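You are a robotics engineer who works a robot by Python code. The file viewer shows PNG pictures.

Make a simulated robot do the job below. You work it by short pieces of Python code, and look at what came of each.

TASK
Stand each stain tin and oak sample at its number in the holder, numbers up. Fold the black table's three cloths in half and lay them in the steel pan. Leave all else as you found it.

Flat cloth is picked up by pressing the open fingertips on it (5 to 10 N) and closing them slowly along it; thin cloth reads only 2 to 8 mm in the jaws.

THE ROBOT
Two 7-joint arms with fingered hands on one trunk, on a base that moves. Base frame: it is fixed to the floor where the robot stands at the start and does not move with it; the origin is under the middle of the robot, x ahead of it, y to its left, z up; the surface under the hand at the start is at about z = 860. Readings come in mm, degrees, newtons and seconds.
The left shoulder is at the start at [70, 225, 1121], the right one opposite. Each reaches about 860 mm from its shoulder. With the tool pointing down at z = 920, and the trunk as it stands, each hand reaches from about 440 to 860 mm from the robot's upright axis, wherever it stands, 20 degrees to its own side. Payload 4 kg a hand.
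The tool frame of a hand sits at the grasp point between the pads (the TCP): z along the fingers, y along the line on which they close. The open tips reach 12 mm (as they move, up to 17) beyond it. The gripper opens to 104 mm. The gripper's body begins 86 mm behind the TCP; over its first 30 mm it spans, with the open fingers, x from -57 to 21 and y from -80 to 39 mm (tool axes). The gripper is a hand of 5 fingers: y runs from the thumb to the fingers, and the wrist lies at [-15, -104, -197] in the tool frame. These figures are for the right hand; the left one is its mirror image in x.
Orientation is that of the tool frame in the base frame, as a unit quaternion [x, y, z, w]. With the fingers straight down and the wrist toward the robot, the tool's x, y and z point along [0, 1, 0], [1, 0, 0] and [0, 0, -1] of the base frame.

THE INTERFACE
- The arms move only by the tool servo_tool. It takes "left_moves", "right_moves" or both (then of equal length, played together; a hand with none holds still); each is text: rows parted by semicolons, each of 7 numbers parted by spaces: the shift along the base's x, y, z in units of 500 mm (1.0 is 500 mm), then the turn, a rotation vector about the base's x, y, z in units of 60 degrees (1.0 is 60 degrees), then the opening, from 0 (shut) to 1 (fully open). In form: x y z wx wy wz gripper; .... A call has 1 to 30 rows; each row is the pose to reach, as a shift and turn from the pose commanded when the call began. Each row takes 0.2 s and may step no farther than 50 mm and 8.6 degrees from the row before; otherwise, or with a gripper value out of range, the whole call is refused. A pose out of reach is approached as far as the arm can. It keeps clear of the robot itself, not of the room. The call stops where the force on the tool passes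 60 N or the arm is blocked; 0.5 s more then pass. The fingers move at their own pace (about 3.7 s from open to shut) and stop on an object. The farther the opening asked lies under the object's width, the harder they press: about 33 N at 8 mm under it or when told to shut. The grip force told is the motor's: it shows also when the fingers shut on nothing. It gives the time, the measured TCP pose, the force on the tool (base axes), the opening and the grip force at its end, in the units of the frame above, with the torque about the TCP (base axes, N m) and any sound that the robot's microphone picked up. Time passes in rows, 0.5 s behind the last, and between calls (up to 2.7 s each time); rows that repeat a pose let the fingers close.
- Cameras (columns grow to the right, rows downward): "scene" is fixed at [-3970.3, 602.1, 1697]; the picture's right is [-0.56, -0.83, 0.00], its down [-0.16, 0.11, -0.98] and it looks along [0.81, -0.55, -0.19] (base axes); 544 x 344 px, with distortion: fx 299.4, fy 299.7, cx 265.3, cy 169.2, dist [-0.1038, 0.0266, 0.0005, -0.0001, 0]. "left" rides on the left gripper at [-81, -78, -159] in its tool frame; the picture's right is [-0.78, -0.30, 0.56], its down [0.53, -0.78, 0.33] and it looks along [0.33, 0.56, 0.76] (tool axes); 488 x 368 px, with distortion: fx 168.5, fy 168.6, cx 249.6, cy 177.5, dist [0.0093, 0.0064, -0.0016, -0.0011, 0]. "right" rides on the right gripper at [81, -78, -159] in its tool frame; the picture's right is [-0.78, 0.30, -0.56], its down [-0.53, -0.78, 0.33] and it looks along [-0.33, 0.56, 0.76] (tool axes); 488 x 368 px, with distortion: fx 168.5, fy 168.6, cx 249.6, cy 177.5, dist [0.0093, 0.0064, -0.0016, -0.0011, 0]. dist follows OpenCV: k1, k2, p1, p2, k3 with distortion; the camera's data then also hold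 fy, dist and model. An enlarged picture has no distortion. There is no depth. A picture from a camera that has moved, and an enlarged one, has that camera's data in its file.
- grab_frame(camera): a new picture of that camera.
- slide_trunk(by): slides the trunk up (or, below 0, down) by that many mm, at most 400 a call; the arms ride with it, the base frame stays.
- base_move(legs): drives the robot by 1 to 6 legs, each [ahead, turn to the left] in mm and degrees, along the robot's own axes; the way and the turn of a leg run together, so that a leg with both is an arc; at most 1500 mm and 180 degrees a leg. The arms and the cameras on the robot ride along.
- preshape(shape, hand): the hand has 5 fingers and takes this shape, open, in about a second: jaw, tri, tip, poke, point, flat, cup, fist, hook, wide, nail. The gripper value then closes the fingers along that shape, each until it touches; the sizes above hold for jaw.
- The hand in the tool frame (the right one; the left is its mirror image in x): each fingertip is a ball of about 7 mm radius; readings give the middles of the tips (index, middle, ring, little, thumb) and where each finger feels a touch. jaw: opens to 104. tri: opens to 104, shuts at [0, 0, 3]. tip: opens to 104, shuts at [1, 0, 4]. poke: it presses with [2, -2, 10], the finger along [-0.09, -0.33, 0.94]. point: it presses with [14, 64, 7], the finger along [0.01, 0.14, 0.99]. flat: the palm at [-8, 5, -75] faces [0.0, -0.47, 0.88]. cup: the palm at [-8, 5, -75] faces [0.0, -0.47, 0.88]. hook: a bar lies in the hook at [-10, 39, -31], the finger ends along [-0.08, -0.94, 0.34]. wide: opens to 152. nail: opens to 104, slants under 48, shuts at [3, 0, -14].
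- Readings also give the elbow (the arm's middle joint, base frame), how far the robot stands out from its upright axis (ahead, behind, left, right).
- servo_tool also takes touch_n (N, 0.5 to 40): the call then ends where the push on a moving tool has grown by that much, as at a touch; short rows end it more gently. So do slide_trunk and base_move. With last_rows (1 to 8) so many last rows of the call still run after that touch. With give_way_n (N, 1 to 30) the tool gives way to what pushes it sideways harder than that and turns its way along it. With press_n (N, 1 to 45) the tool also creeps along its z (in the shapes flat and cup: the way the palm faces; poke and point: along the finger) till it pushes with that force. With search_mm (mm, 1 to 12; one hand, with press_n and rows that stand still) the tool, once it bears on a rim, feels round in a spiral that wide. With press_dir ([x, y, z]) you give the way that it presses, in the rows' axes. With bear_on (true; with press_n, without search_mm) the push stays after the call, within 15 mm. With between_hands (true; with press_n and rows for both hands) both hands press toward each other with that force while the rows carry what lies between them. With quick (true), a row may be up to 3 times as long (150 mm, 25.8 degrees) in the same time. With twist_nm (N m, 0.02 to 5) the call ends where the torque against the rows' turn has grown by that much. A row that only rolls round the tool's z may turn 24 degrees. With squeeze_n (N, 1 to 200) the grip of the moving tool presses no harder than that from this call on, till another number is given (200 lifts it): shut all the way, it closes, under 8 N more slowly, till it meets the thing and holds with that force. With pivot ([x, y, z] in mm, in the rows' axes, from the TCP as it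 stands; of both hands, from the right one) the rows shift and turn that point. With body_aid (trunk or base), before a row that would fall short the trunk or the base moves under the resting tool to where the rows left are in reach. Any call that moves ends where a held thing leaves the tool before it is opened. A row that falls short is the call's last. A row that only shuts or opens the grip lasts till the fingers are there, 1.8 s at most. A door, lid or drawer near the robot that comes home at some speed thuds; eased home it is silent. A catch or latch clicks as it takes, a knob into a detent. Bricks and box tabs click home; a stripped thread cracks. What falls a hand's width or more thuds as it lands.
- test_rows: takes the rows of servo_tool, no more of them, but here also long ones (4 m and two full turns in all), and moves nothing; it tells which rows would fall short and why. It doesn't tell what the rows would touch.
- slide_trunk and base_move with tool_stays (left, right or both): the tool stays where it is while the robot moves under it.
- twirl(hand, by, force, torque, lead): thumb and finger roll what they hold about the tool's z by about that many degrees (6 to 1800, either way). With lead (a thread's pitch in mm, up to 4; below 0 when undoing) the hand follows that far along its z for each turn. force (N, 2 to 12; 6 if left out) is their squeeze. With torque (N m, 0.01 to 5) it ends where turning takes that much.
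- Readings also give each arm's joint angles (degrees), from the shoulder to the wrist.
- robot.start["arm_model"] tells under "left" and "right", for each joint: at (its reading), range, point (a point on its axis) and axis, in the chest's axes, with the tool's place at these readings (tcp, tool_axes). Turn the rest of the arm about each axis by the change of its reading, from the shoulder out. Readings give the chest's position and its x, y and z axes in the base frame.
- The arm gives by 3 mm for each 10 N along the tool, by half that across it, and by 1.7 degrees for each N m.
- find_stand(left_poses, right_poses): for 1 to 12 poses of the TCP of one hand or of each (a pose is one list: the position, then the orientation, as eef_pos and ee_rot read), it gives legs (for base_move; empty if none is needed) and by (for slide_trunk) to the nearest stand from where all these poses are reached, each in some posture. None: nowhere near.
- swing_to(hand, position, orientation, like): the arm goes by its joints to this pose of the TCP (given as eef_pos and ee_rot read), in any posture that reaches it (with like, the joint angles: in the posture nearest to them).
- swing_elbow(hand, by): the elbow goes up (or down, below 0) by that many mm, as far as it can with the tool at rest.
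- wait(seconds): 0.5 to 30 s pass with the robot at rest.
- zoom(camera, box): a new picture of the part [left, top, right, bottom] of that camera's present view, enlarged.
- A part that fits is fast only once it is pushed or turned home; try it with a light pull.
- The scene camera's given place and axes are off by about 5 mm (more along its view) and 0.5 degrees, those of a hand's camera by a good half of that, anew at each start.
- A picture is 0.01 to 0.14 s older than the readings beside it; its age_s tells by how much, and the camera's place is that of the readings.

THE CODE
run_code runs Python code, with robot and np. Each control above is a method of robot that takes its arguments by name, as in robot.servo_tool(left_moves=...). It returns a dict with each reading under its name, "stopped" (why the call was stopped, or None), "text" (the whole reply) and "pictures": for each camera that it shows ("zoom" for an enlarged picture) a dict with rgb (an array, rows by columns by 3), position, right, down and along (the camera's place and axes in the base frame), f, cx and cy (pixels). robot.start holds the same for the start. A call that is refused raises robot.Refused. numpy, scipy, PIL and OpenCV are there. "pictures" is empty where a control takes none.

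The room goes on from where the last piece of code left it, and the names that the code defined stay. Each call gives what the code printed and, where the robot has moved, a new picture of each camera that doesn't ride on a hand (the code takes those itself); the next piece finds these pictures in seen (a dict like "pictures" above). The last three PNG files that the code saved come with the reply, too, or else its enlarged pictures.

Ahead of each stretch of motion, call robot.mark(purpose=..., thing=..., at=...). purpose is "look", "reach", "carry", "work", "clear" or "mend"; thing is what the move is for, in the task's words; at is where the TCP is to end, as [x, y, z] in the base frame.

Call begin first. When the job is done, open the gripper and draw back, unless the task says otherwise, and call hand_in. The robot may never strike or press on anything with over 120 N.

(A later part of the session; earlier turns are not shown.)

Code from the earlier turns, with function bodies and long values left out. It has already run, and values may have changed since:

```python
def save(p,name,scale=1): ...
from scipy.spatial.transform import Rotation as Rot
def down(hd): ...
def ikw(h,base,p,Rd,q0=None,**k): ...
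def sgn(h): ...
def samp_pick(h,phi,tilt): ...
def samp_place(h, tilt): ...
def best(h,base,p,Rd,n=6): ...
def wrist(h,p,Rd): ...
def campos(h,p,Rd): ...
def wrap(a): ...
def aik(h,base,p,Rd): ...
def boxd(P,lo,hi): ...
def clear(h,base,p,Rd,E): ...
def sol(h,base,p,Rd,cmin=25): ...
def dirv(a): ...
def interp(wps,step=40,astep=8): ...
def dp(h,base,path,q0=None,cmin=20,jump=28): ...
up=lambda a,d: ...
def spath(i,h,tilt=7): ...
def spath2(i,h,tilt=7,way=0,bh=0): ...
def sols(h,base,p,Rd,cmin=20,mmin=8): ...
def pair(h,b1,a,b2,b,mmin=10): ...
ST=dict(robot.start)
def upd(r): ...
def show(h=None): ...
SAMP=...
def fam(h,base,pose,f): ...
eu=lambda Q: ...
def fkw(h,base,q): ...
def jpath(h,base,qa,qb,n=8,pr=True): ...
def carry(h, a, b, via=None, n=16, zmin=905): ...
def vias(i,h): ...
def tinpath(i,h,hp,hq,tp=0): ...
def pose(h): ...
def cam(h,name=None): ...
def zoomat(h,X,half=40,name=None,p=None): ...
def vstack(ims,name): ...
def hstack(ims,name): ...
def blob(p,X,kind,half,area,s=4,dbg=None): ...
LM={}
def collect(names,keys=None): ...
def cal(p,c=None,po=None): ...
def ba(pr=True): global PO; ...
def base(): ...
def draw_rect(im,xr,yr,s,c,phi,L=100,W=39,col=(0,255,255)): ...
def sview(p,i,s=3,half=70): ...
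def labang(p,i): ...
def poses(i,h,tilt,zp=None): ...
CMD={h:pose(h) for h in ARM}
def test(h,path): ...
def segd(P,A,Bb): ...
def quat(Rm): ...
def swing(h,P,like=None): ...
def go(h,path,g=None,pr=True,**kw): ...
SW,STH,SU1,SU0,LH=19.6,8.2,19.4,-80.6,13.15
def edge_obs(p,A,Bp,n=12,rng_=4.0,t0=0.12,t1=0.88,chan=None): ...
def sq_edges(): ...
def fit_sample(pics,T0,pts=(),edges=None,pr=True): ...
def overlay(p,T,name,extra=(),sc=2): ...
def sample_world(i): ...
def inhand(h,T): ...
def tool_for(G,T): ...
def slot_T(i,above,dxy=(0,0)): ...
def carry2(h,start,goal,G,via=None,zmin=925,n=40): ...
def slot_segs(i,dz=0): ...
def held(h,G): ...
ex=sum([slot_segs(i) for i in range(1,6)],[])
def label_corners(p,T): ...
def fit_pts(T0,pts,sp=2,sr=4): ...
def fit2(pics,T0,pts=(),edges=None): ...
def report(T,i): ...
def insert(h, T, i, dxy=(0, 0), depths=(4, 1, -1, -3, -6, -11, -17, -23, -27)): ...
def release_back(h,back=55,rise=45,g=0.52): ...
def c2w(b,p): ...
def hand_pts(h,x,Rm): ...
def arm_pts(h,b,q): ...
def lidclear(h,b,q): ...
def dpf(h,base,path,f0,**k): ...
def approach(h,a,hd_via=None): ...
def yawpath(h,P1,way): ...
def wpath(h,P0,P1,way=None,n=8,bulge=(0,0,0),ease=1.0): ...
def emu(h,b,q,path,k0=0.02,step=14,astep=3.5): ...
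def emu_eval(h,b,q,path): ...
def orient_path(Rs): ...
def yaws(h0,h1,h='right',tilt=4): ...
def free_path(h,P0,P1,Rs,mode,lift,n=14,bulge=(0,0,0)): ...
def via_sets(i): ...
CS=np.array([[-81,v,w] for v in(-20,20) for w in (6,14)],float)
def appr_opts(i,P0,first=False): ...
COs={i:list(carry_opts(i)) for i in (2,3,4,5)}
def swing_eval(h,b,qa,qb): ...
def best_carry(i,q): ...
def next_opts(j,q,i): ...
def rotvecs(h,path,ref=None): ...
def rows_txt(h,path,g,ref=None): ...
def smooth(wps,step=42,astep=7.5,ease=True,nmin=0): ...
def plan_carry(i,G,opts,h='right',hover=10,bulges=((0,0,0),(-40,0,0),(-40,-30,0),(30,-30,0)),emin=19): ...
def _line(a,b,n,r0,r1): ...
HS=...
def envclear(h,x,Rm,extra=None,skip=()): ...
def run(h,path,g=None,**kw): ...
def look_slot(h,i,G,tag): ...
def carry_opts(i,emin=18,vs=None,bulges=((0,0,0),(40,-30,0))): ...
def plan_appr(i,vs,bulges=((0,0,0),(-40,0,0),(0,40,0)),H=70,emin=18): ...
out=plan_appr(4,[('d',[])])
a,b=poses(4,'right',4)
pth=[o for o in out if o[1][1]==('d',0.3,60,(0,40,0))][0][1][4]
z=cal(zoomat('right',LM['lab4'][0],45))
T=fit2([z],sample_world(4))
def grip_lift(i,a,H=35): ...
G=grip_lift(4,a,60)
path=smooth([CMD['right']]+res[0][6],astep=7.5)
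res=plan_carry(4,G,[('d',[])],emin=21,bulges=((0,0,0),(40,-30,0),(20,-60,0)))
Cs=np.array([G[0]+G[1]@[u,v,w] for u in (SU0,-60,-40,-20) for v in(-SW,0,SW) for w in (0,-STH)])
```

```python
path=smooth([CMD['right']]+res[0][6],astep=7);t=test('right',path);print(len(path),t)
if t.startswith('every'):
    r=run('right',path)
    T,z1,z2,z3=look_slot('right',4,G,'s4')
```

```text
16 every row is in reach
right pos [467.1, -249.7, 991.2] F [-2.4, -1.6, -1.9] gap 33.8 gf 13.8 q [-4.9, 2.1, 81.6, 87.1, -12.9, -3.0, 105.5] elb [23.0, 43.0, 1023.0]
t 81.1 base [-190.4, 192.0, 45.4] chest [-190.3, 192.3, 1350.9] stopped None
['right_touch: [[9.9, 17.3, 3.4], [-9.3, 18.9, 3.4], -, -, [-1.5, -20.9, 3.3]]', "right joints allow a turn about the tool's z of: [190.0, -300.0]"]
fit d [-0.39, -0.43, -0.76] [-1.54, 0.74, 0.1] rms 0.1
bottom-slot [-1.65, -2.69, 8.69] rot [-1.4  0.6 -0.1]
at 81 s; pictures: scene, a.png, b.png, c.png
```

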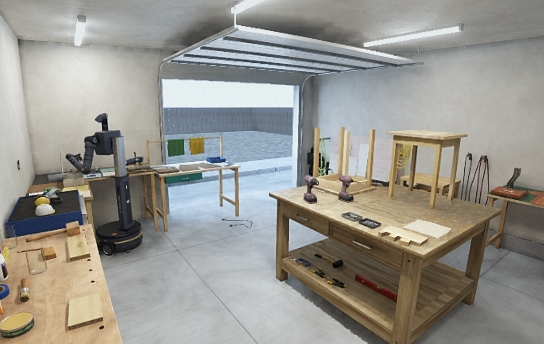

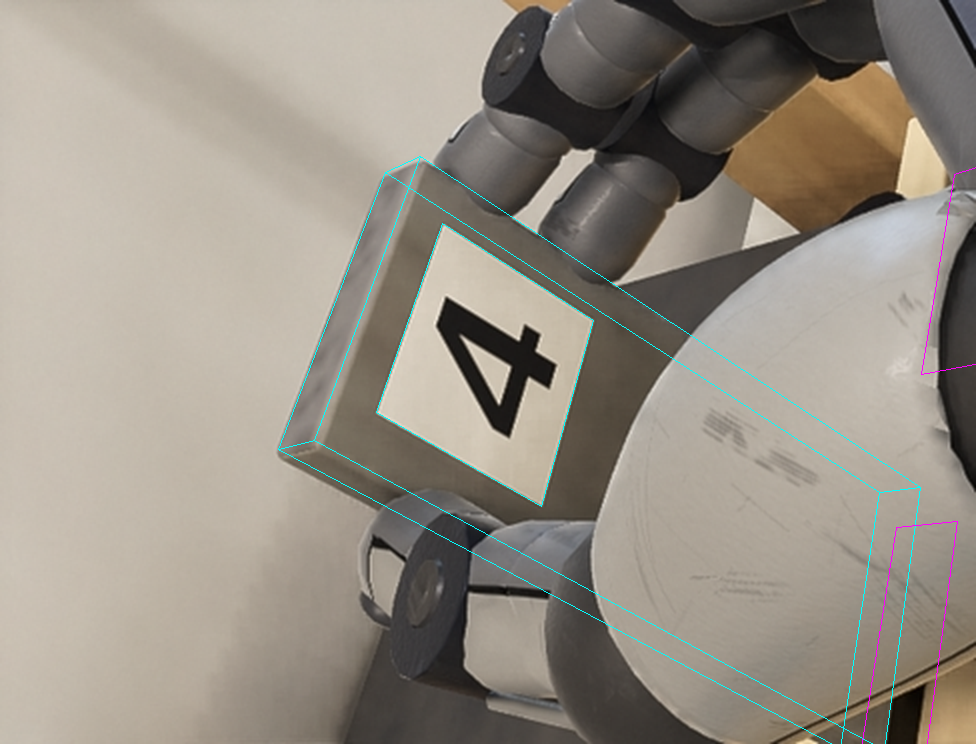

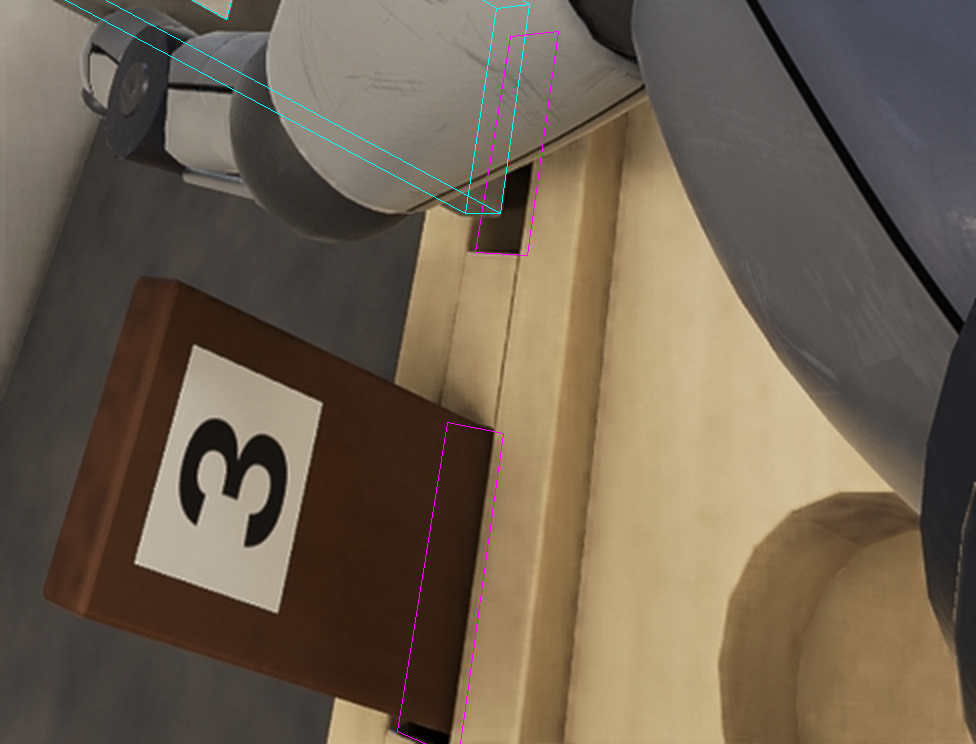

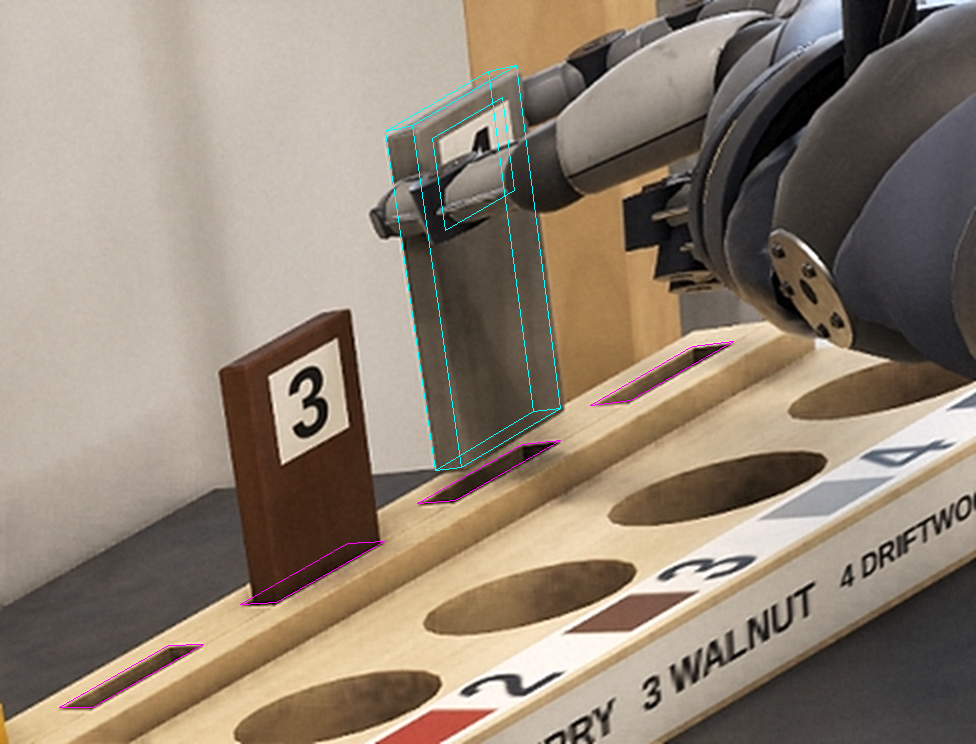

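```python
G=inhand('right',T)
r=insert('right',T,4,(1.2,-0.3),depths=(5,2,0,-2,-5,-10,-16,-22,-26))
T=held('right',G);z1=zoomat('right',T[0],40);T=fit2([cal(z1)],T);report(T,4)
z3=zoomat('left',LM['slot4'][0]+[0,0,30],24);overlay(cal(z3),T,'c.png',ex)
```

```text
right pos [469.3, -249.6, 956.1] F [-1.2, -1.3, -2.0] gap 33.5 gf 14.1 q [-3.1, 3.1, 82.8, 79.5, -12.5, 3.0, 104.6] elb [34.0, 46.0, 1023.0]
t 83.3 base [-190.4, 192.0, 45.4] chest [-190.6, 192.6, 1350.9] stopped None
['right_touch: [[8.7, 17.5, 4.0], [-7.2, 19.0, 3.0], -, -, [-0.5, -21.3, 3.5]]', "right joints allow a turn about the tool's z of: [190.0, -90.0]"]
fit d [0.3, -0.01, 0.59] [0.62, -0.77, -0.02] rms 0.08
bottom-slot [2.52, 0.49, -25.68] rot [ 0.7 -0.5 -0.1]
at 83 s; pictures: scene, c.png
```

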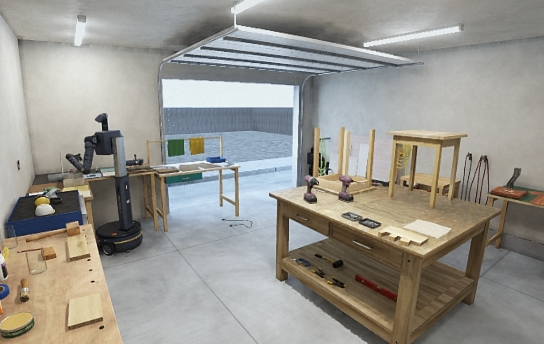

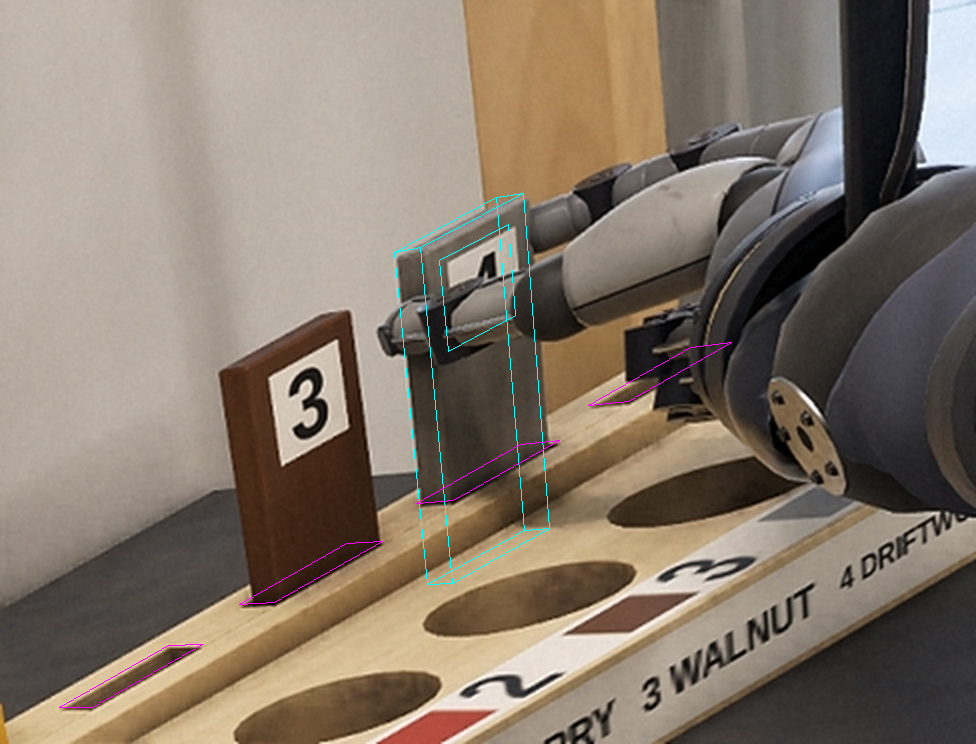

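```python
robot.mark(purpose='clear',thing='oak sample 4',at=[430,-250,1000])
r=release_back('right',back=40,rise=45,g=0.5);STAND={1,3,4}
B0=base()
def spheres(h,b,q):
    x,Rm,ps=fkw(h,b,q);t=np.linspace(0,1,7)[:,None]
    A=np.r_[ps[1]+(ps[3]-ps[1])*t,ps[3]+(ps[5]-ps[3])*t]
    return np.r_[A,x+(HS[:,:3]*[sgn(h),1,1])@Rm.T],np.r_[np.full(14,50.),HS[:,3]]
def armgap(b,ql,qr_):
    A,ra=spheres('left',b,ql);Bq,rb=spheres('right',b,qr_)
    return (np.linalg.norm(A[:,None]-Bq[None],axis=2)-ra[:,None]-rb[None]).min()
ql=np.array(ST['left_joint angles']);qr=np.array(ST['right_joint angles'])
SAMP[5]=(LM['lab5'][0][:2]-31*dirv(SAMP[5][1])[:2],SAMP[5][1])
a,b=poses(5,'right',4)
for d in (0,35,70):
    Q,E,m=sols('right',B0,*up(a,d),mmin=0,cmin=0);print(d,len(Q),m.max().round() if len(Q) else None,[round(armgap(B0,ql,q)) for q in Q[::6]])
out=plan_appr(5,[('d',[])],bulges=((0,0,0),(60,0,0),(120,0,0)),H=35)
for o in out[:3]: print(o[1][1],min(armgap(B0,ql,q[:7]) for q in o[1][3]['o']),min(armgap(B0,ql,q[:7]) for q in o[2][2]['o']))
```

```text
right pos [429.0, -248.8, 1001.2] F [-2.2, 0.0, -0.8] gap 51.6 gf 0.2 q [-10.1, -2.6, 81.0, 94.4, -8.5, -5.5, 106.9] elb [-18.0, 41.0, 1025.0]
t 86.0 base [-190.4, 192.0, 45.4] chest [-190.7, 192.6, 1350.8] stopped None
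["right joints allow a turn about the tool's z of: [170.0, -310.0]"]
0 65 24.0 [34, 34, 34, 34, 34, 34, 34, 34, 34, 34, 34]
35 67 23.0 [26, 26, 26, 26, 26, 26, 26, 26, 26, 26, 26, 26]
70 62 22.0 [19, 19, 19, 19, 19, 19, 19, 19, 19, 19, 19]
at 86 s; pictures: scene
```

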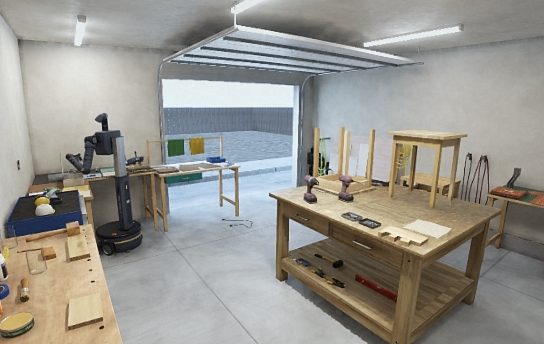

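```python
for mode,lift,bl in [(0.5,30,(0,0,0)),(0.5,0,(60,0,0))]:
    pth=free_path('right',CMD['right'],up(a,35),[],mode,lift,bulge=bl,n=20)
    e=emu_eval('right',B0,qr,pth+[a]);print(mode,lift,bl,e['ok'],e['mg'],e['cl'],min(envclear('right',*P) for P in pth));print(e['o'][::6].round())
print([round(envclear('right',*P)) for P in pth])
```

```text
0.5 30 (0, 0, 0) True 1.4891070282197667 -32.1270131831605 34.780808236719054
[[ -11.   -4.   80.   96.   -9.   -6.  106.    0.  -26.   43. 1026.]
 [ -17.  -11.   71.  108.  -13.   -9.  102.    0.  -76.   54. 1035.]
 [ -22.  -17.   62.  117.  -18.  -13.   98.    0. -118.   61. 1050.]
 [ -28.  -21.   50.  125.  -26.  -17.   94.    0. -151.   61. 1067.]
 [ -34.  -21.   35.  131.  -37.  -25.   93.    0. -171.   47. 1082.]
 [ -38.  -14.   17.  134.  -48.  -39.   93.    0. -166.    8. 1086.]
 [ -35.   -7.    2.  134.  -52.  -54.   87.    0. -132.  -12. 1072.]
 [ -28.   -5.  -10.  130.  -53.  -67.   76.    0. -101.    9. 1051.]
 [ -19.   -6.  -19.  124.  -52.  -78.   67.    0.  -73.   49. 1035.]
 [  -9.   -7.  -26.  114.  -48.  -87.   61.    0.  -41.   96. 1026.]
 [  -1.   -9.  -30.  102.  -44.  -92.   59.    0.  -18.  138. 1027.]]
0.5 0 (60, 0, 0) True 7.8278188547497045 -0.45964367387446714 23.22642444786334
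[[ -10.   -4.   80.   96.   -9.   -6.  106.    0.  -22.   44. 1025.]
 [ -13.   -8.   72.  103.  -14.   -8.  101.    0.  -50.   56. 1028.]
 [ -16.  -12.   63.  109.  -20.  -11.   96.    0.  -76.   64. 1034.]
 [ -19.  -15.   52.  115.  -26.  -17.   92.    0.  -98.   64. 1042.]
 [ -24.  -15.   40.  120.  -34.  -25.   89.    0. -114.   54. 1049.]
 [ -27.  -11.   25.  123.  -41.  -36.   87.    0. -114.   31. 1052.]
 [ -26.   -6.   10.  124.  -45.  -49.   82.    0.  -96.   16. 1048.]
 [ -22.   -5.   -2.  123.  -46.  -61.   73.    0.  -77.   29. 1039.]
 [ -16.   -5.  -13.  119.  -48.  -73.   66.    0.  -58.   60. 1030.]
 [  -8.   -7.  -23.  112.  -47.  -85.   60.    0.  -37.  100. 1025.]
 [  -1.  -10.  -30.  102.  -44.  -92.   59.    0.  -20.  138. 1027.]]
[30, 27, 23, 34, 35, 24, 29, 50, 75, 76, 70, 64, 59, 54, 49, 45, 42, 39, 36, 35]
at 86 s; pictures: none, as the robot has not moved
```

```python
res=[]
for mode in (0,0.3,0.6):
  for bx in (60,90,120,150):
    for by in (0,50,100):
      for lift in (0,25,50):
        pth=free_path('right',CMD['right'],up(a,35),[],mode,lift,bulge=(bx,by,0),n=20)
        ec=min(envclear('right',*P) for P in pth[1:])
        if ec<20: continue
        e=emu_eval('right',B0,qr,pth+[a])
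        if e['ok']: res.append((min(e['cl'],25)+min(e['mg'],15)*2-e['len']*.05,(mode,bx,by,lift),ec,e,pth))
res.sort(key=lambda r:-r[0])
for r in res[:8]: print(r[1],'env',round(r[2]),'mg',round(r[3]['mg']),'cl',round(r[3]['cl']),round(r[3]['len']),r[3]['q'].round(),'gap',round(min(armgap(B0,ql,q[:7]) for q in r[3]['o'])),test('right',r[4]+[a]))
COs[5]=list(carry_opts(5,vs=[('d',[])],bulges=((90,50,0),(120,100,0),(60,0,0))))
bs=best_carry(5,res[0][3]['q']);print(bs[1],bs[2]['mg'],bs[2]['cl'],bs[2]['q'].round())
print(test('right',res[0][4][1::2]+dict(COs[5])[bs[1]]))
```

```text
(0.6, 150, 50, 50) env 28 mg 14 cl 11 174 [ -0.  -7. -31.  98. -42. -90.  63.] gap 26 every row is in reach
(0.6, 120, 0, 50) env 29 mg 13 cl 10 180 [ -0.  -8. -31.  98. -42. -90.  63.] gap 26 every row is in reach
(0.3, 120, 50, 50) env 28 mg 13 cl 11 181 [ -0.  -7. -31.  98. -42. -90.  63.] gap 26 every row is in reach
(0.3, 150, 50, 50) env 26 mg 14 cl 8 177 [ -0.  -8. -31.  98. -42. -90.  63.] gap 26 every row is in reach
(0.3, 150, 0, 50) env 27 mg 13 cl 9 180 [ -1.  -8. -30.  98. -42. -89.  63.] gap 26 every row is in reach
(0, 150, 50, 50) env 24 mg 13 cl 8 180 [ -0.  -8. -31.  98. -42. -90.  63.] gap 26 every row is in reach
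(0.6, 90, 0, 25) env 20 mg 13 cl 8 183 [ -0.  -8. -31.  98. -42. -90.  63.] gap 26 every row is in reach
(0, 150, 0, 50) env 24 mg 13 cl 9 184 [ -1.  -8. -30.  98. -43. -89.  62.] gap 26 every row is in reach
Traceback (most recent call last):
  File "code74", line 15, in <module>
    bs=best_carry(5,res[0][3]['q']);print(bs[1],bs[2]['mg'],bs[2]['cl'],bs[2]['q'].round())
                                          ~~^^^
TypeError: 'NoneType' object is not subscriptable
at 86 s; pictures: scene
```

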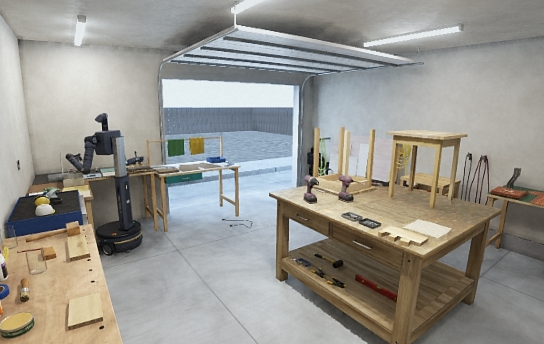

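```python
rs=[]
for nm,p2 in COs[5]:
    e=emu_eval('right',B0,res[0][3]['q'],p2);rs.append((nm,e,p2));print(nm,e['ok'],round(e['mg']),round(e['cl']),round(e['len']),e['q'].round(),test('right',res[0][4][1::2]+p2))
```

```text
at 86 s; pictures: none, as the robot has not moved
```

```python
def bez(P0,C1,C2,P1,Rs=(),n=24,r0=0.0,r1=1.0):
    sl,ang=orient_path([P0[1]]+list(Rs)+[P1[1]]);out=[]
    for s in np.linspace(0,1,n+1)[1:]:
        p=(1-s)**3*P0[0]+3*s*(1-s)**2*np.array(C1,float)+3*s*s*(1-s)*np.array(C2,float)+s**3*P1[0]
        out.append((p,sl(np.clip((s-r0)/(r1-r0),0,1)).as_matrix()))
    return out
def search5(P0,goal,q,Cs):
    rs=[]
    for C1 in [(380,330,1000),(450,330,1020),(520,280,1030)]:
      for C2 in [(380,-330,1020),(420,-330,1030),(350,-380,1020),(440,-300,1120)]:
        for r1 in (0.85,1.0):
            pth=bez(P0,C1,C2,up(goal,14),r1=r1);ec=min(envclear('right',*P,extra=Cs) for P in pth[1:])
            if ec<19: continue
            e=emu_eval('right',B0,q,[P0]+pth+[goal,up(goal,-38)])
            if e['ok']: rs.append((min(e['cl'],25)+min(e['mg'],15)*2-e['len']*.05,(C1,C2,r1),ec,e,pth+[goal]))
    rs.sort(key=lambda r:-r[0])
    for r in rs[:6]: print(r[1],'env',round(r[2]),'mg',round(r[3]['mg']),'cl',round(r[3]['cl']),round(r[3]['len']),r[3]['q'].round())
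    return rs
rs=search5(up(a,35),up(b,38),res[0][3]['q'],CS)
print(test('right',res[0][4][1::2]+[a,up(a,35)]+rs[0][4][1::2]+[b]))
```

```text
((520, 280, 1030), (420, -330, 1030), 1.0) env 21 mg 14 cl 13 235 [-10.  13.  82.  65.  -4.  10. 103.]
((520, 280, 1030), (380, -330, 1020), 1.0) env 21 mg 13 cl 13 239 [-10.  13.  82.  65.  -5.  10. 104.]
((520, 280, 1030), (350, -380, 1020), 0.85) env 21 mg 13 cl 13 247 [ -6.  13.  87.  65. -29.  11. 123.]
((520, 280, 1030), (350, -380, 1020), 1.0) env 21 mg 12 cl 13 247 [-10.  13.  81.  65.   1.  10.  99.]
((450, 330, 1020), (420, -330, 1030), 1.0) env 21 mg 11 cl 13 242 [ -8.  13.  84.  65. -13.  10. 110.]
((450, 330, 1020), (350, -380, 1020), 0.85) env 21 mg 11 cl 13 260 [ -6.  13.  87.  65. -31.  11. 124.]
every row is in reach
at 86 s; pictures: scene
```

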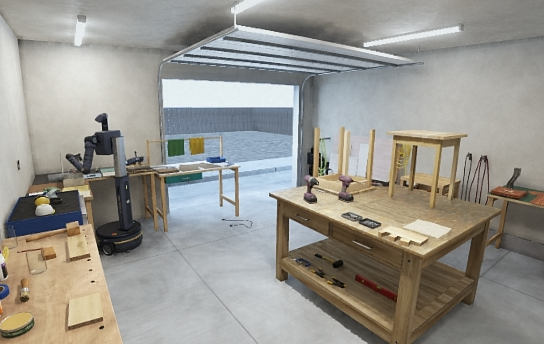

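```python
a[0][2]=873.0
path=smooth([CMD['right']]+res[0][4]+[up(a,22)],astep=8,step=45)+[up(a,10),up(a,3),a];print(len(path),test('right',path))
robot.mark(purpose='reach',thing='oak sample 5',at=[float(x) for x in a[0]])
r=run('right',path,0.5);print(ST['right_fingertips'])
z=cal(zoomat('right',LM['lab5'][0],45));T=fit2([z],sample_world(5));print(inhand('right',T)[0]);overlay(z,T,'a.png')
save(cam('left'),'l.png',2)
```

```text
24 every row is in reach
right pos [173.8, 442.7, 873.7] F [0.1, -0.1, -1.7] gap 51.6 gf 0.2 q [5.8, 1.1, -40.2, 98.8, -32.5, -96.4, 71.5] elb [48.0, 122.0, 1024.0]
t 91.1 base [-190.4, 192.0, 45.4] chest [-190.8, 192.8, 1351.0] stopped None
["right joints allow a turn about the tool's z of: [20.0, -280.0]"]
[[8.7, 32.1, 3.8], [-9.0, 33.0, 3.9], [-26.3, -7.4, -56.0], [-37.8, -8.4, -61.8], [0.5, -34.6, 2.9]]
fit d [0.0, -0.7, -0.59] [0.23, 0.21, -0.23] rms 0.09
[-1.1 -0.3  4.6]
at 91 s; pictures: scene, a.png, l.png
```

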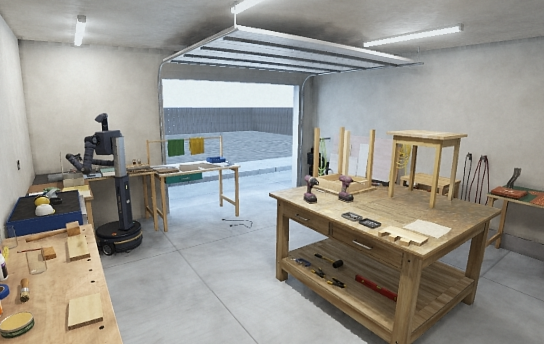

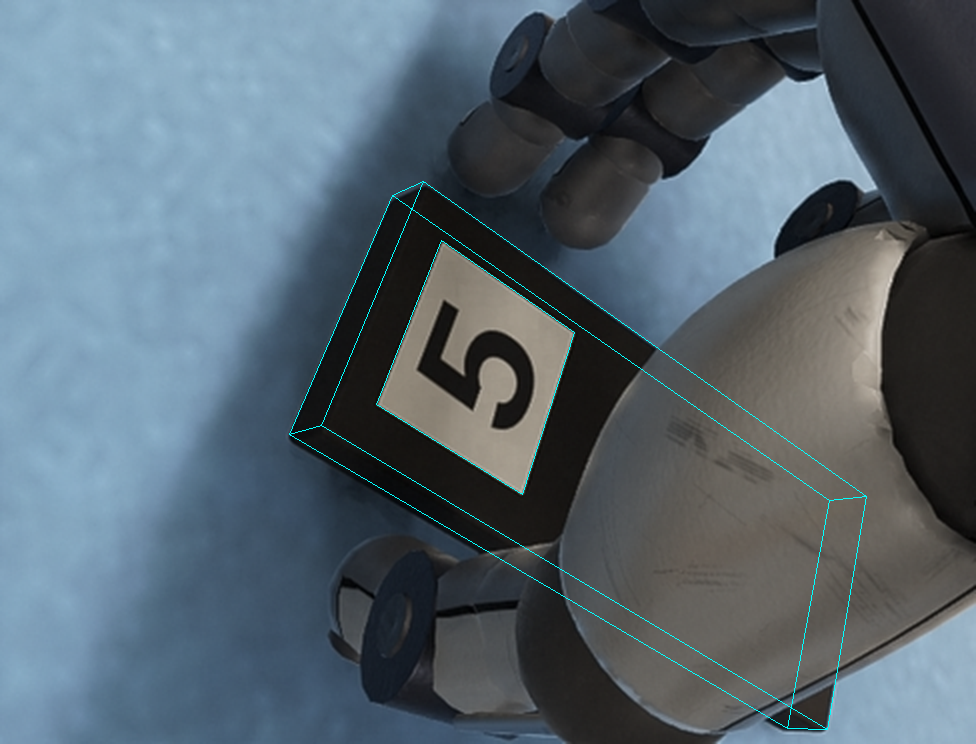

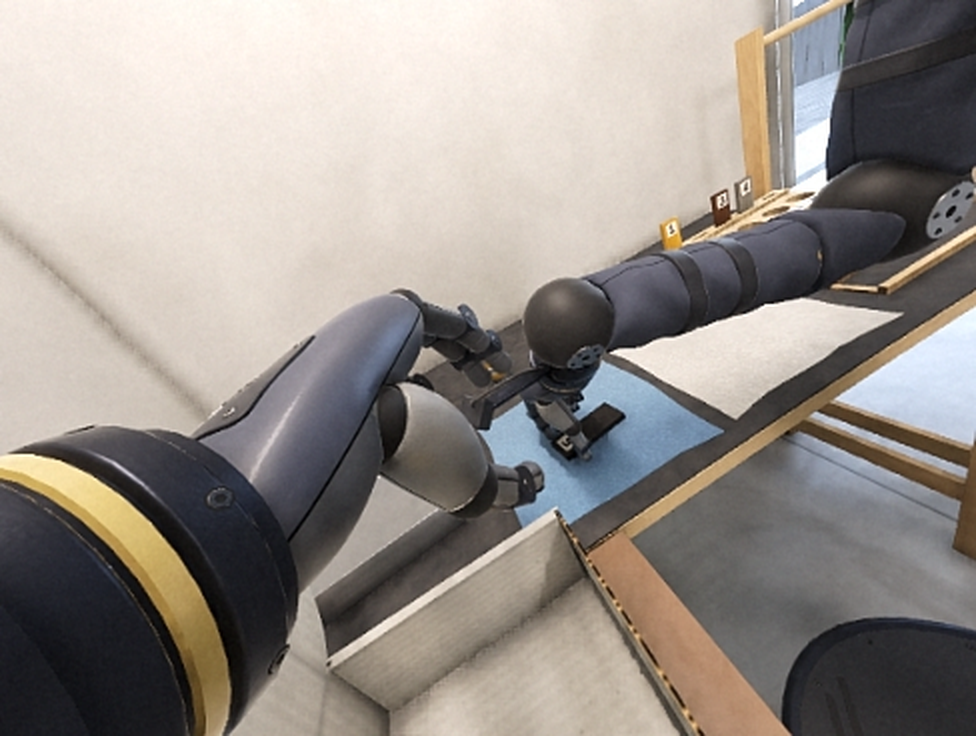

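```python
a=(a[0]-[0,0,1.3],a[1])
go('right',[a],pr=False)
G=grip_lift(5,a,35)
Cs=np.array([G[0]+G[1]@[u,v,w] for u in (SU0,-60,-40,-20) for v in(-SW,0,SW) for w in (0,-STH)])
goal=tool_for(G,slot_T(5,10,(1.2,-0.3)))
rs=search5(CMD['right'],goal,np.array(ST['right_joint angles']),Cs)
path=smooth([CMD['right']]+rs[0][4],astep=7,step=40);print(len(path),test('right',path),[round(envclear('right',*P,extra=Cs)) for P in path])
```

```text
right pos [174.2, 442.6, 872.9] F [1.7, -0.9, -0.1] gap 33.8 gf 14.1 q [5.7, 1.2, -40.2, 98.7, -32.5, -96.3, 71.7] elb [48.0, 122.0, 1024.0]
t 93.2 base [-190.4, 192.0, 45.4] chest [-190.8, 192.7, 1351.0] stopped None
['right_touch: [[9.0, 20.4, 3.8], [-9.6, 20.7, 3.8], -, -, [-0.2, -19.5, 2.4]]', "right joints allow a turn about the tool's z of: [20.0, -280.0]"]
right pos [173.3, 442.8, 907.5] F [0.2, -1.1, -1.0] gap 33.5 gf 14.2 q [7.2, 1.1, -40.6, 103.9, -32.2, -101.9, 68.6] elb [53.0, 128.0, 1025.0]
t 94.2 base [-190.4, 192.0, 45.4] chest [-190.7, 192.9, 1350.9] stopped None
['right_touch: [[9.3, 20.3, 4.1], [-9.0, 20.3, 4.2], -, -, [0.0, -19.5, 3.1]]', "right joints allow a turn about the tool's z of: [20.0, -280.0]"]
fit d [0.56, -1.03, -0.01] [2.16, 1.95, 0.42] rms 0.14
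[-1.4 -0.2  3.2] [-178.3    6.    -0.2]
((520, 280, 1030), (380, -330, 1020), 1.0) env 23 mg 13 cl 40 239 [ -8.  12.  84.  69. -13.   6. 109.]
((520, 280, 1030), (350, -380, 1020), 0.85) env 23 mg 13 cl 40 247 [ -6.  12.  87.  69. -33.   6. 126.]
((520, 280, 1030), (350, -380, 1020), 1.0) env 23 mg 11 cl 40 246 [ -8.  12.  84.  69.  -7.   5. 103.]
((450, 330, 1020), (350, -380, 1020), 0.85) env 23 mg 11 cl 40 260 [ -6.  12.  87.  69. -33.   6. 126.]
((450, 330, 1020), (380, -330, 1020), 1.0) env 23 mg 10 cl 40 248 [ -7.  12.  85.  69. -23.   6. 117.]
((380, 330, 1000), (380, -330, 1020), 0.85) env 20 mg 11 cl 40 270 [ -6.  12.  87.  69. -35.   6. 127.]
25 every row is in reach [38, 46, 52, 59, 64, 67, 72, 74, 76, 78, 73, 54, 48, 42, 41, 46, 35, 33, 30, 27, 29, 25, 24, 21, 9]
at 94 s; pictures: scene, a.png
```

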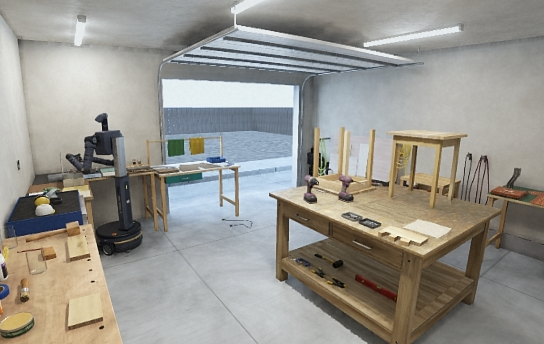

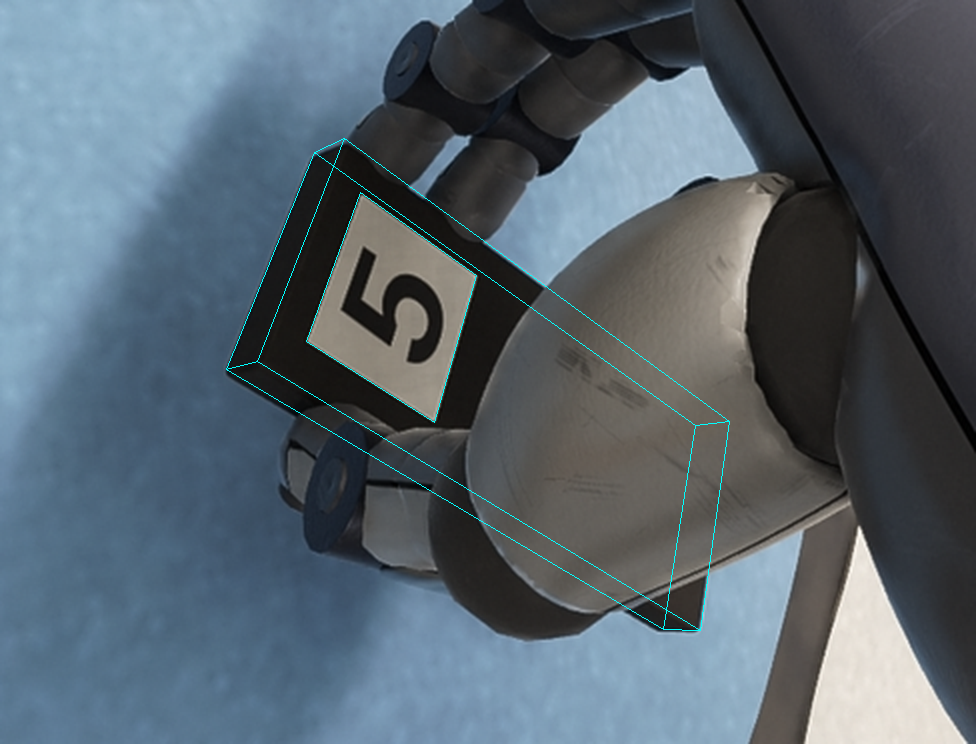

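```python
r=run('right',path)
T,z1,z2,z3=look_slot('right',5,G,'s5')
```

```text
right pos [469.6, -317.0, 992.9] F [-1.7, -1.8, 0.0] gap 33.5 gf 14.1 q [-11.1, 10.6, 81.7, 77.7, -37.1, -2.2, 136.2] elb [33.0, -15.0, 1035.0]
t 99.7 base [-190.4, 192.0, 45.4] chest [-190.9, 192.4, 1350.6] stopped None
['right_touch: [[9.6, 20.0, 4.5], [-8.5, 20.0, 4.7], -, -, [-0.2, -20.0, 3.4]]', "right joints allow a turn about the tool's z of: [170.0, -80.0]"]
fit d [-0.27, -0.04, -0.64] [-0.22, 0.91, -0.23] rms 0.07
bottom-slot [-0.41, -0.17, 9.68] rot [-0.4  0.7 -0.4]
at 100 s; pictures: scene, a.png, b.png, c.png
```

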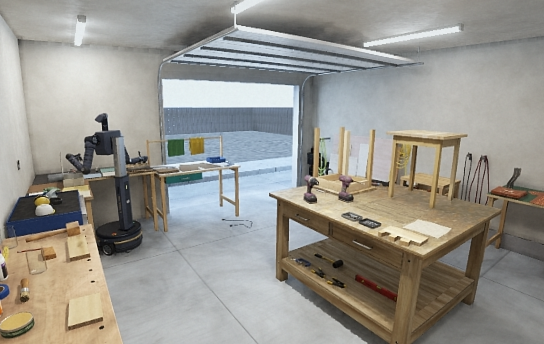

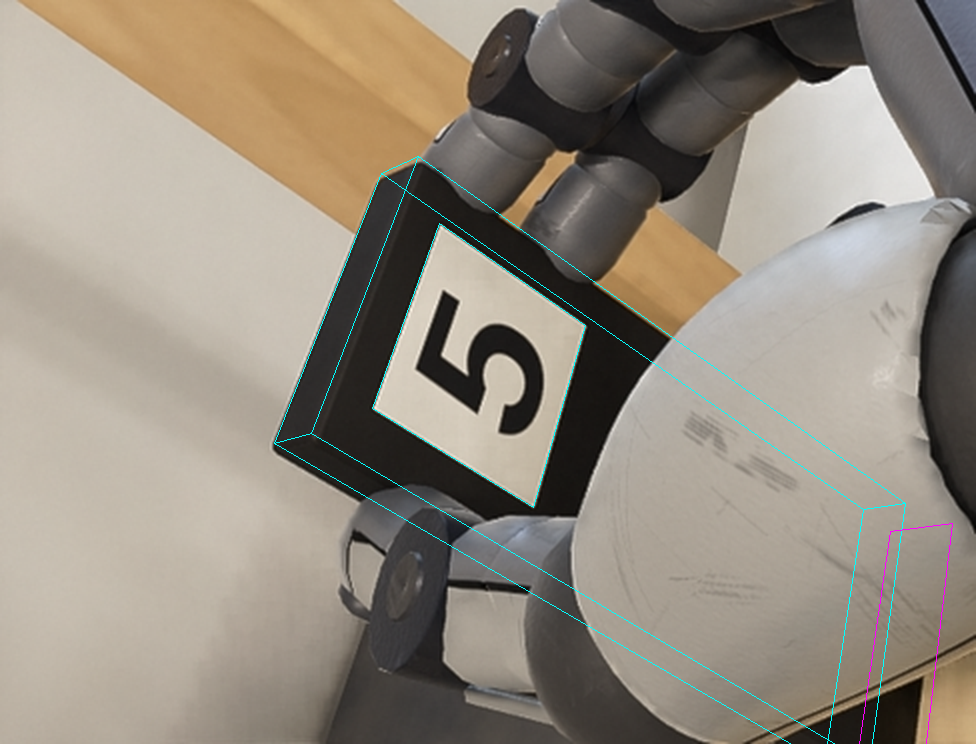

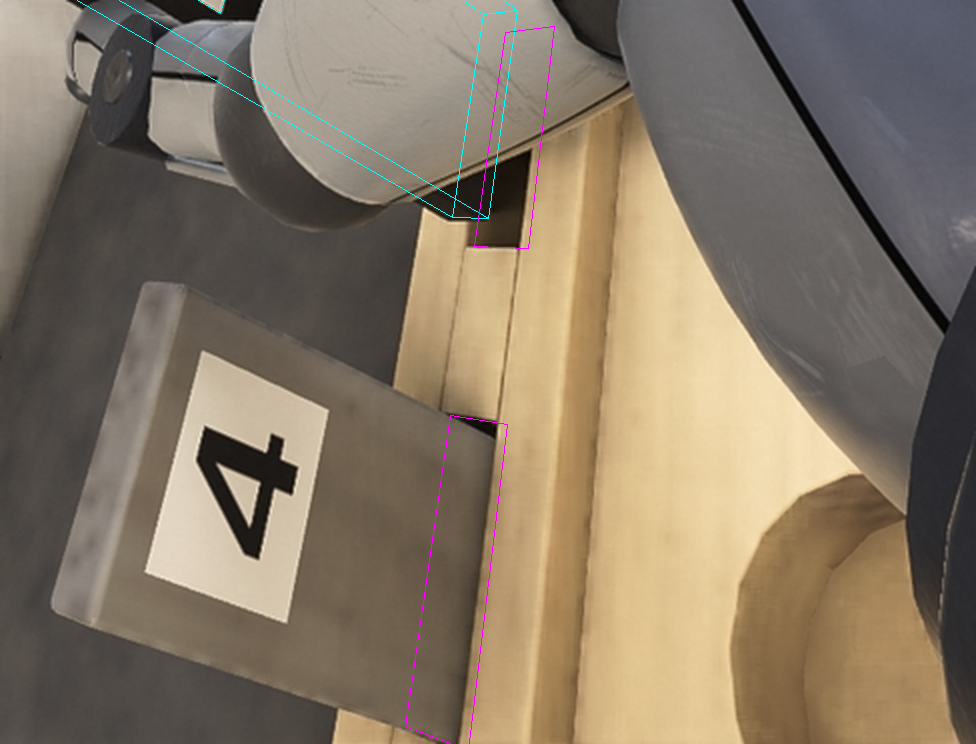

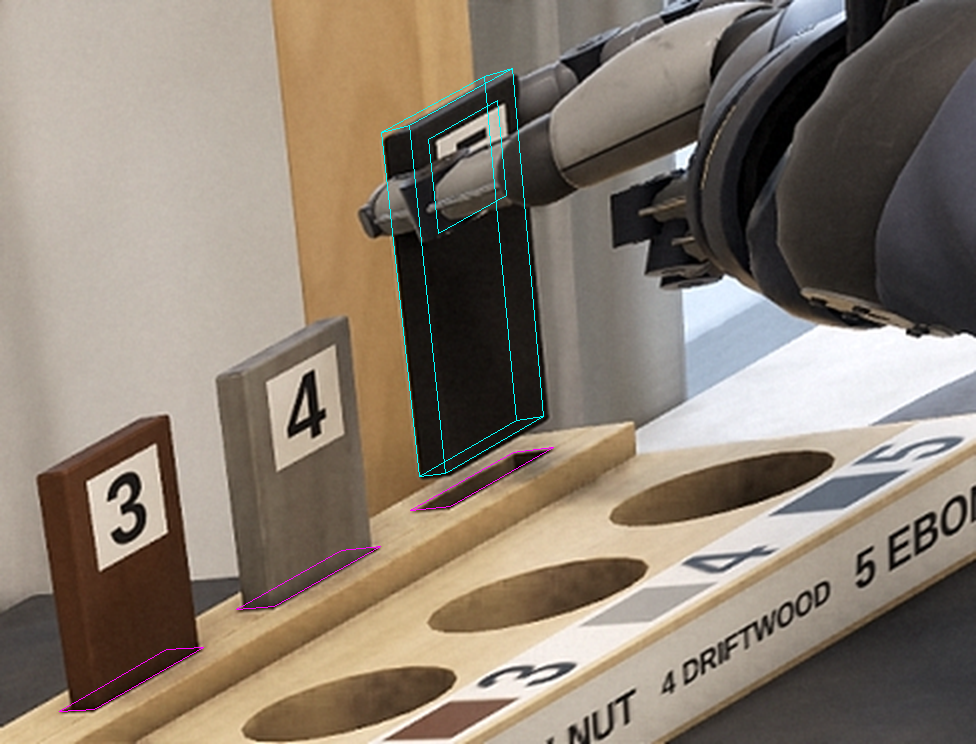

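```python
G=inhand('right',T)
r=insert('right',T,5,(1.2,-0.3),depths=(5,2,0,-2,-5,-10,-16,-22,-26))
T=held('right',G);z1=zoomat('right',T[0],40);T=fit2([cal(z1)],T);report(T,5)
dep=(T[0]+T[1]@[SU0,0,0])[2]-LM['slot5'][0][2]
if dep<-22 and not r['stopped']:
    robot.mark(purpose='clear',thing='oak sample 5',at=[430,-318,1000])
    r=release_back('right',back=40,rise=45,g=0.5);STAND={1,3,4,5}
z3=zoomat('left',LM['slot3'][0]+[0,0,30],40);save(z3,'c.png',2)
```

```text
right pos [470.7, -318.0, 956.7] F [-1.4, -1.3, -2.4] gap 33.2 gf 13.8 q [-4.5, 11.7, 88.8, 68.6, -44.9, 8.1, 136.1] elb [61.0, 5.0, 1033.0]
t 102.0 base [-190.4, 192.0, 45.4] chest [-190.6, 192.5, 1351.2] stopped None
['right_touch: [[9.5, 20.0, 3.8], [-8.8, 19.9, 3.7], -, -, [0.5, -20.2, 2.4]]', "right joints allow a turn about the tool's z of: [70.0, -60.0]"]
fit d [-0.01, -0.1, 0.01] [0.07, -0.05, -0.12] rms 0.05
bottom-slot [1.59, -0.38, -26.44] rot [0.1 0.1 0.1]
right pos [430.3, -318.5, 1001.7] F [-1.4, 0.5, -0.7] gap 51.3 gf 0.1 q [-17.8, 6.1, 80.4, 84.2, -37.8, -3.2, 143.8] elb [-12.0, -24.0, 1040.0]
t 104.7 base [-190.4, 192.1, 45.4] chest [-190.5, 192.7, 1351.2] stopped None
["right joints allow a turn about the tool's z of: [190.0, -100.0]"]
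at 105 s; pictures: scene, c.png
```

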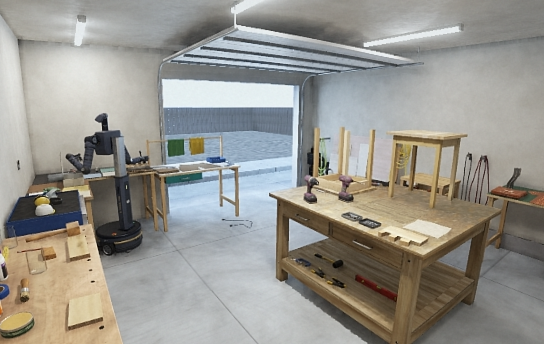

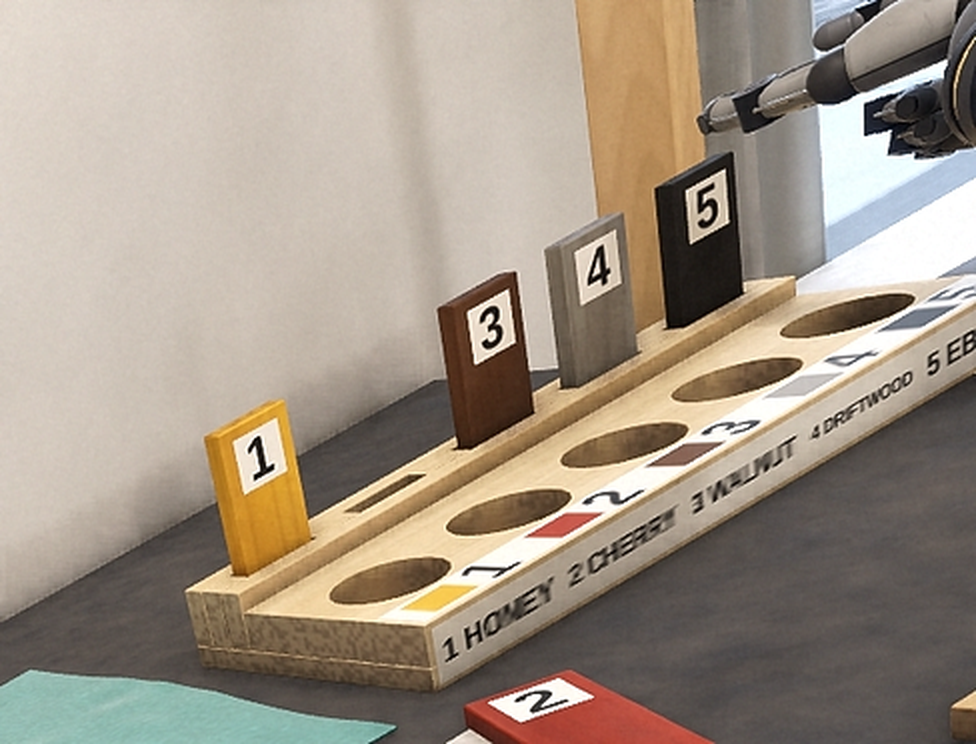

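```python
B0=base();qr=np.array(ST['right_joint angles'])
SAMP[2]=(LM['lab2'][0][:2]-31*dirv(SAMP[2][1])[:2],SAMP[2][1])
a,b=poses(2,'right',4)
for bh in (45.4,62):
    Bx=(B0[0],B0[1],bh,B0[3]);print('heading',bh)
    q=qr if bh<50 else None
    if q is None:
        q=qr.copy()
        for hh in np.linspace(45.4,bh,8): q=emu('right',(B0[0],B0[1],hh,B0[3]),q,[CMD['right']])[-1,:7]
        print(q.round())
    for nm,v in [('d',[]),('-40',[down(-40)]),('-75',[down(-75)])]:
      for mode,lift,bl in [(0,30,(0,0,0)),(0.5,30,(0,0,0)),(0.5,30,(-40,0,0))]:
        pth=free_path('right',CMD['right'],up(a,40),v,mode,lift,bulge=bl,n=16)
        e=emu_eval('right',Bx,q,pth+[a]);print(nm,mode,lift,bl,e['ok'],round(e['mg']),round(e['cl']),round(e['len']),round(min(envclear('right',*P) for P in pth)),e['o'][-1].round(), test('right',pth+[a])[:90] if bh<50 else '')
```

```text
heading 45.4
d 0 30 (0, 0, 0) True 0 19 199 40 [  13.  -13.   58.  104.  -55. -107.   90.    0.   38.  181. 1035.] every row is in reach
d 0.5 30 (0, 0, 0) False 0 50 161 38 [   0.   -2.   47.  115.  -41. -115.   95.   26.   33.   84. 1021.] every row is in reach
d 0.5 30 (-40, 0, 0) False 0 45 167 40 [  -1.   -4.   47.  117.  -41. -115.   95.   26.   19.   85. 1021.] every row is in reach
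-40 0 30 (0, 0, 0) False 0 71 237 40 [ -13.   10.   39.  120.  -23. -115.   84.   29.   26.  -12. 1035.] every row is in reach
-40 0.5 30 (0, 0, 0) False 0 72 219 32 [ -16.   14.   36.  118.  -17. -115.   90.   33.   36.  -37. 1044.] every row is in reach
-40 0.5 30 (-40, 0, 0) True 0 14 288 40 [  15.  -14.   61.  104.  -58. -105.   88.    0.   41.  194. 1040.] every row is in reach
-75 0 30 (0, 0, 0) False 0 69 168 40 [ -25.   23.   36.  120.   -4. -115.   99.   33.   41.  -96. 1075.] every row is in reach
-75 0.5 30 (0, 0, 0) False 0 71 165 36 [ -25.   24.   34.  118.   -3. -115.  103.   38.   46.  -95. 1075.] every row is in reach
-75 0.5 30 (-40, 0, 0) False 0 66 171 40 [ -23.   15.   38.  123.  -12. -115.   94.   32.   11.  -63. 1055.] every row is in reach
heading 62
[-27.   4.  98.  74. -18.   3. 131.]
d 0 30 (0, 0, 0) False 0 30 152 40 [ -22.    3.   62.  120.  -16. -115.  108.   36.   21.   28. 1044.] 
d 0.5 30 (0, 0, 0) False 0 44 146 38 [ -22.    4.   62.  118.  -15. -115.  109.   29.   25.   27. 1044.] 
d 0.5 30 (-40, 0, 0) False 0 18 151 40 [ -24.    2.   61.  121.  -14. -115.  110.   29.    8.   21. 1048.] 
-40 0 30 (0, 0, 0) False 0 49 92 40 [ -66.    1.   66.  107.   14.  -30.  101.   27.  -77. -125. 1209.] 
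-40 0.5 30 (0, 0, 0) True 0 36 283 32 [  11.   -8.   81.  107.  -50. -104.   83.    0.   49.  215. 1027.] 
-40 0.5 30 (-40, 0, 0) True 0 35 290 40 [  13.   -8.   83.  107.  -52. -103.   82.    0.   52.  224. 1029.] 
-75 0 30 (0, 0, 0) False 0 42 181 40 [ -25.    6.   61.  119.  -13. -115.   92.   29.   28.    9. 1052.] 
-75 0.5 30 (0, 0, 0) False 0 51 177 36 [ -23.    6.   61.  118.  -14. -115.   94.   33.   31.   16. 1048.] 
-75 0.5 30 (-40, 0, 0) False 0 32 184 40 [ -22.    2.   63.  120.  -18. -115.   90.   25.   12.   32. 1043.]
at 105 s; pictures: scene
```

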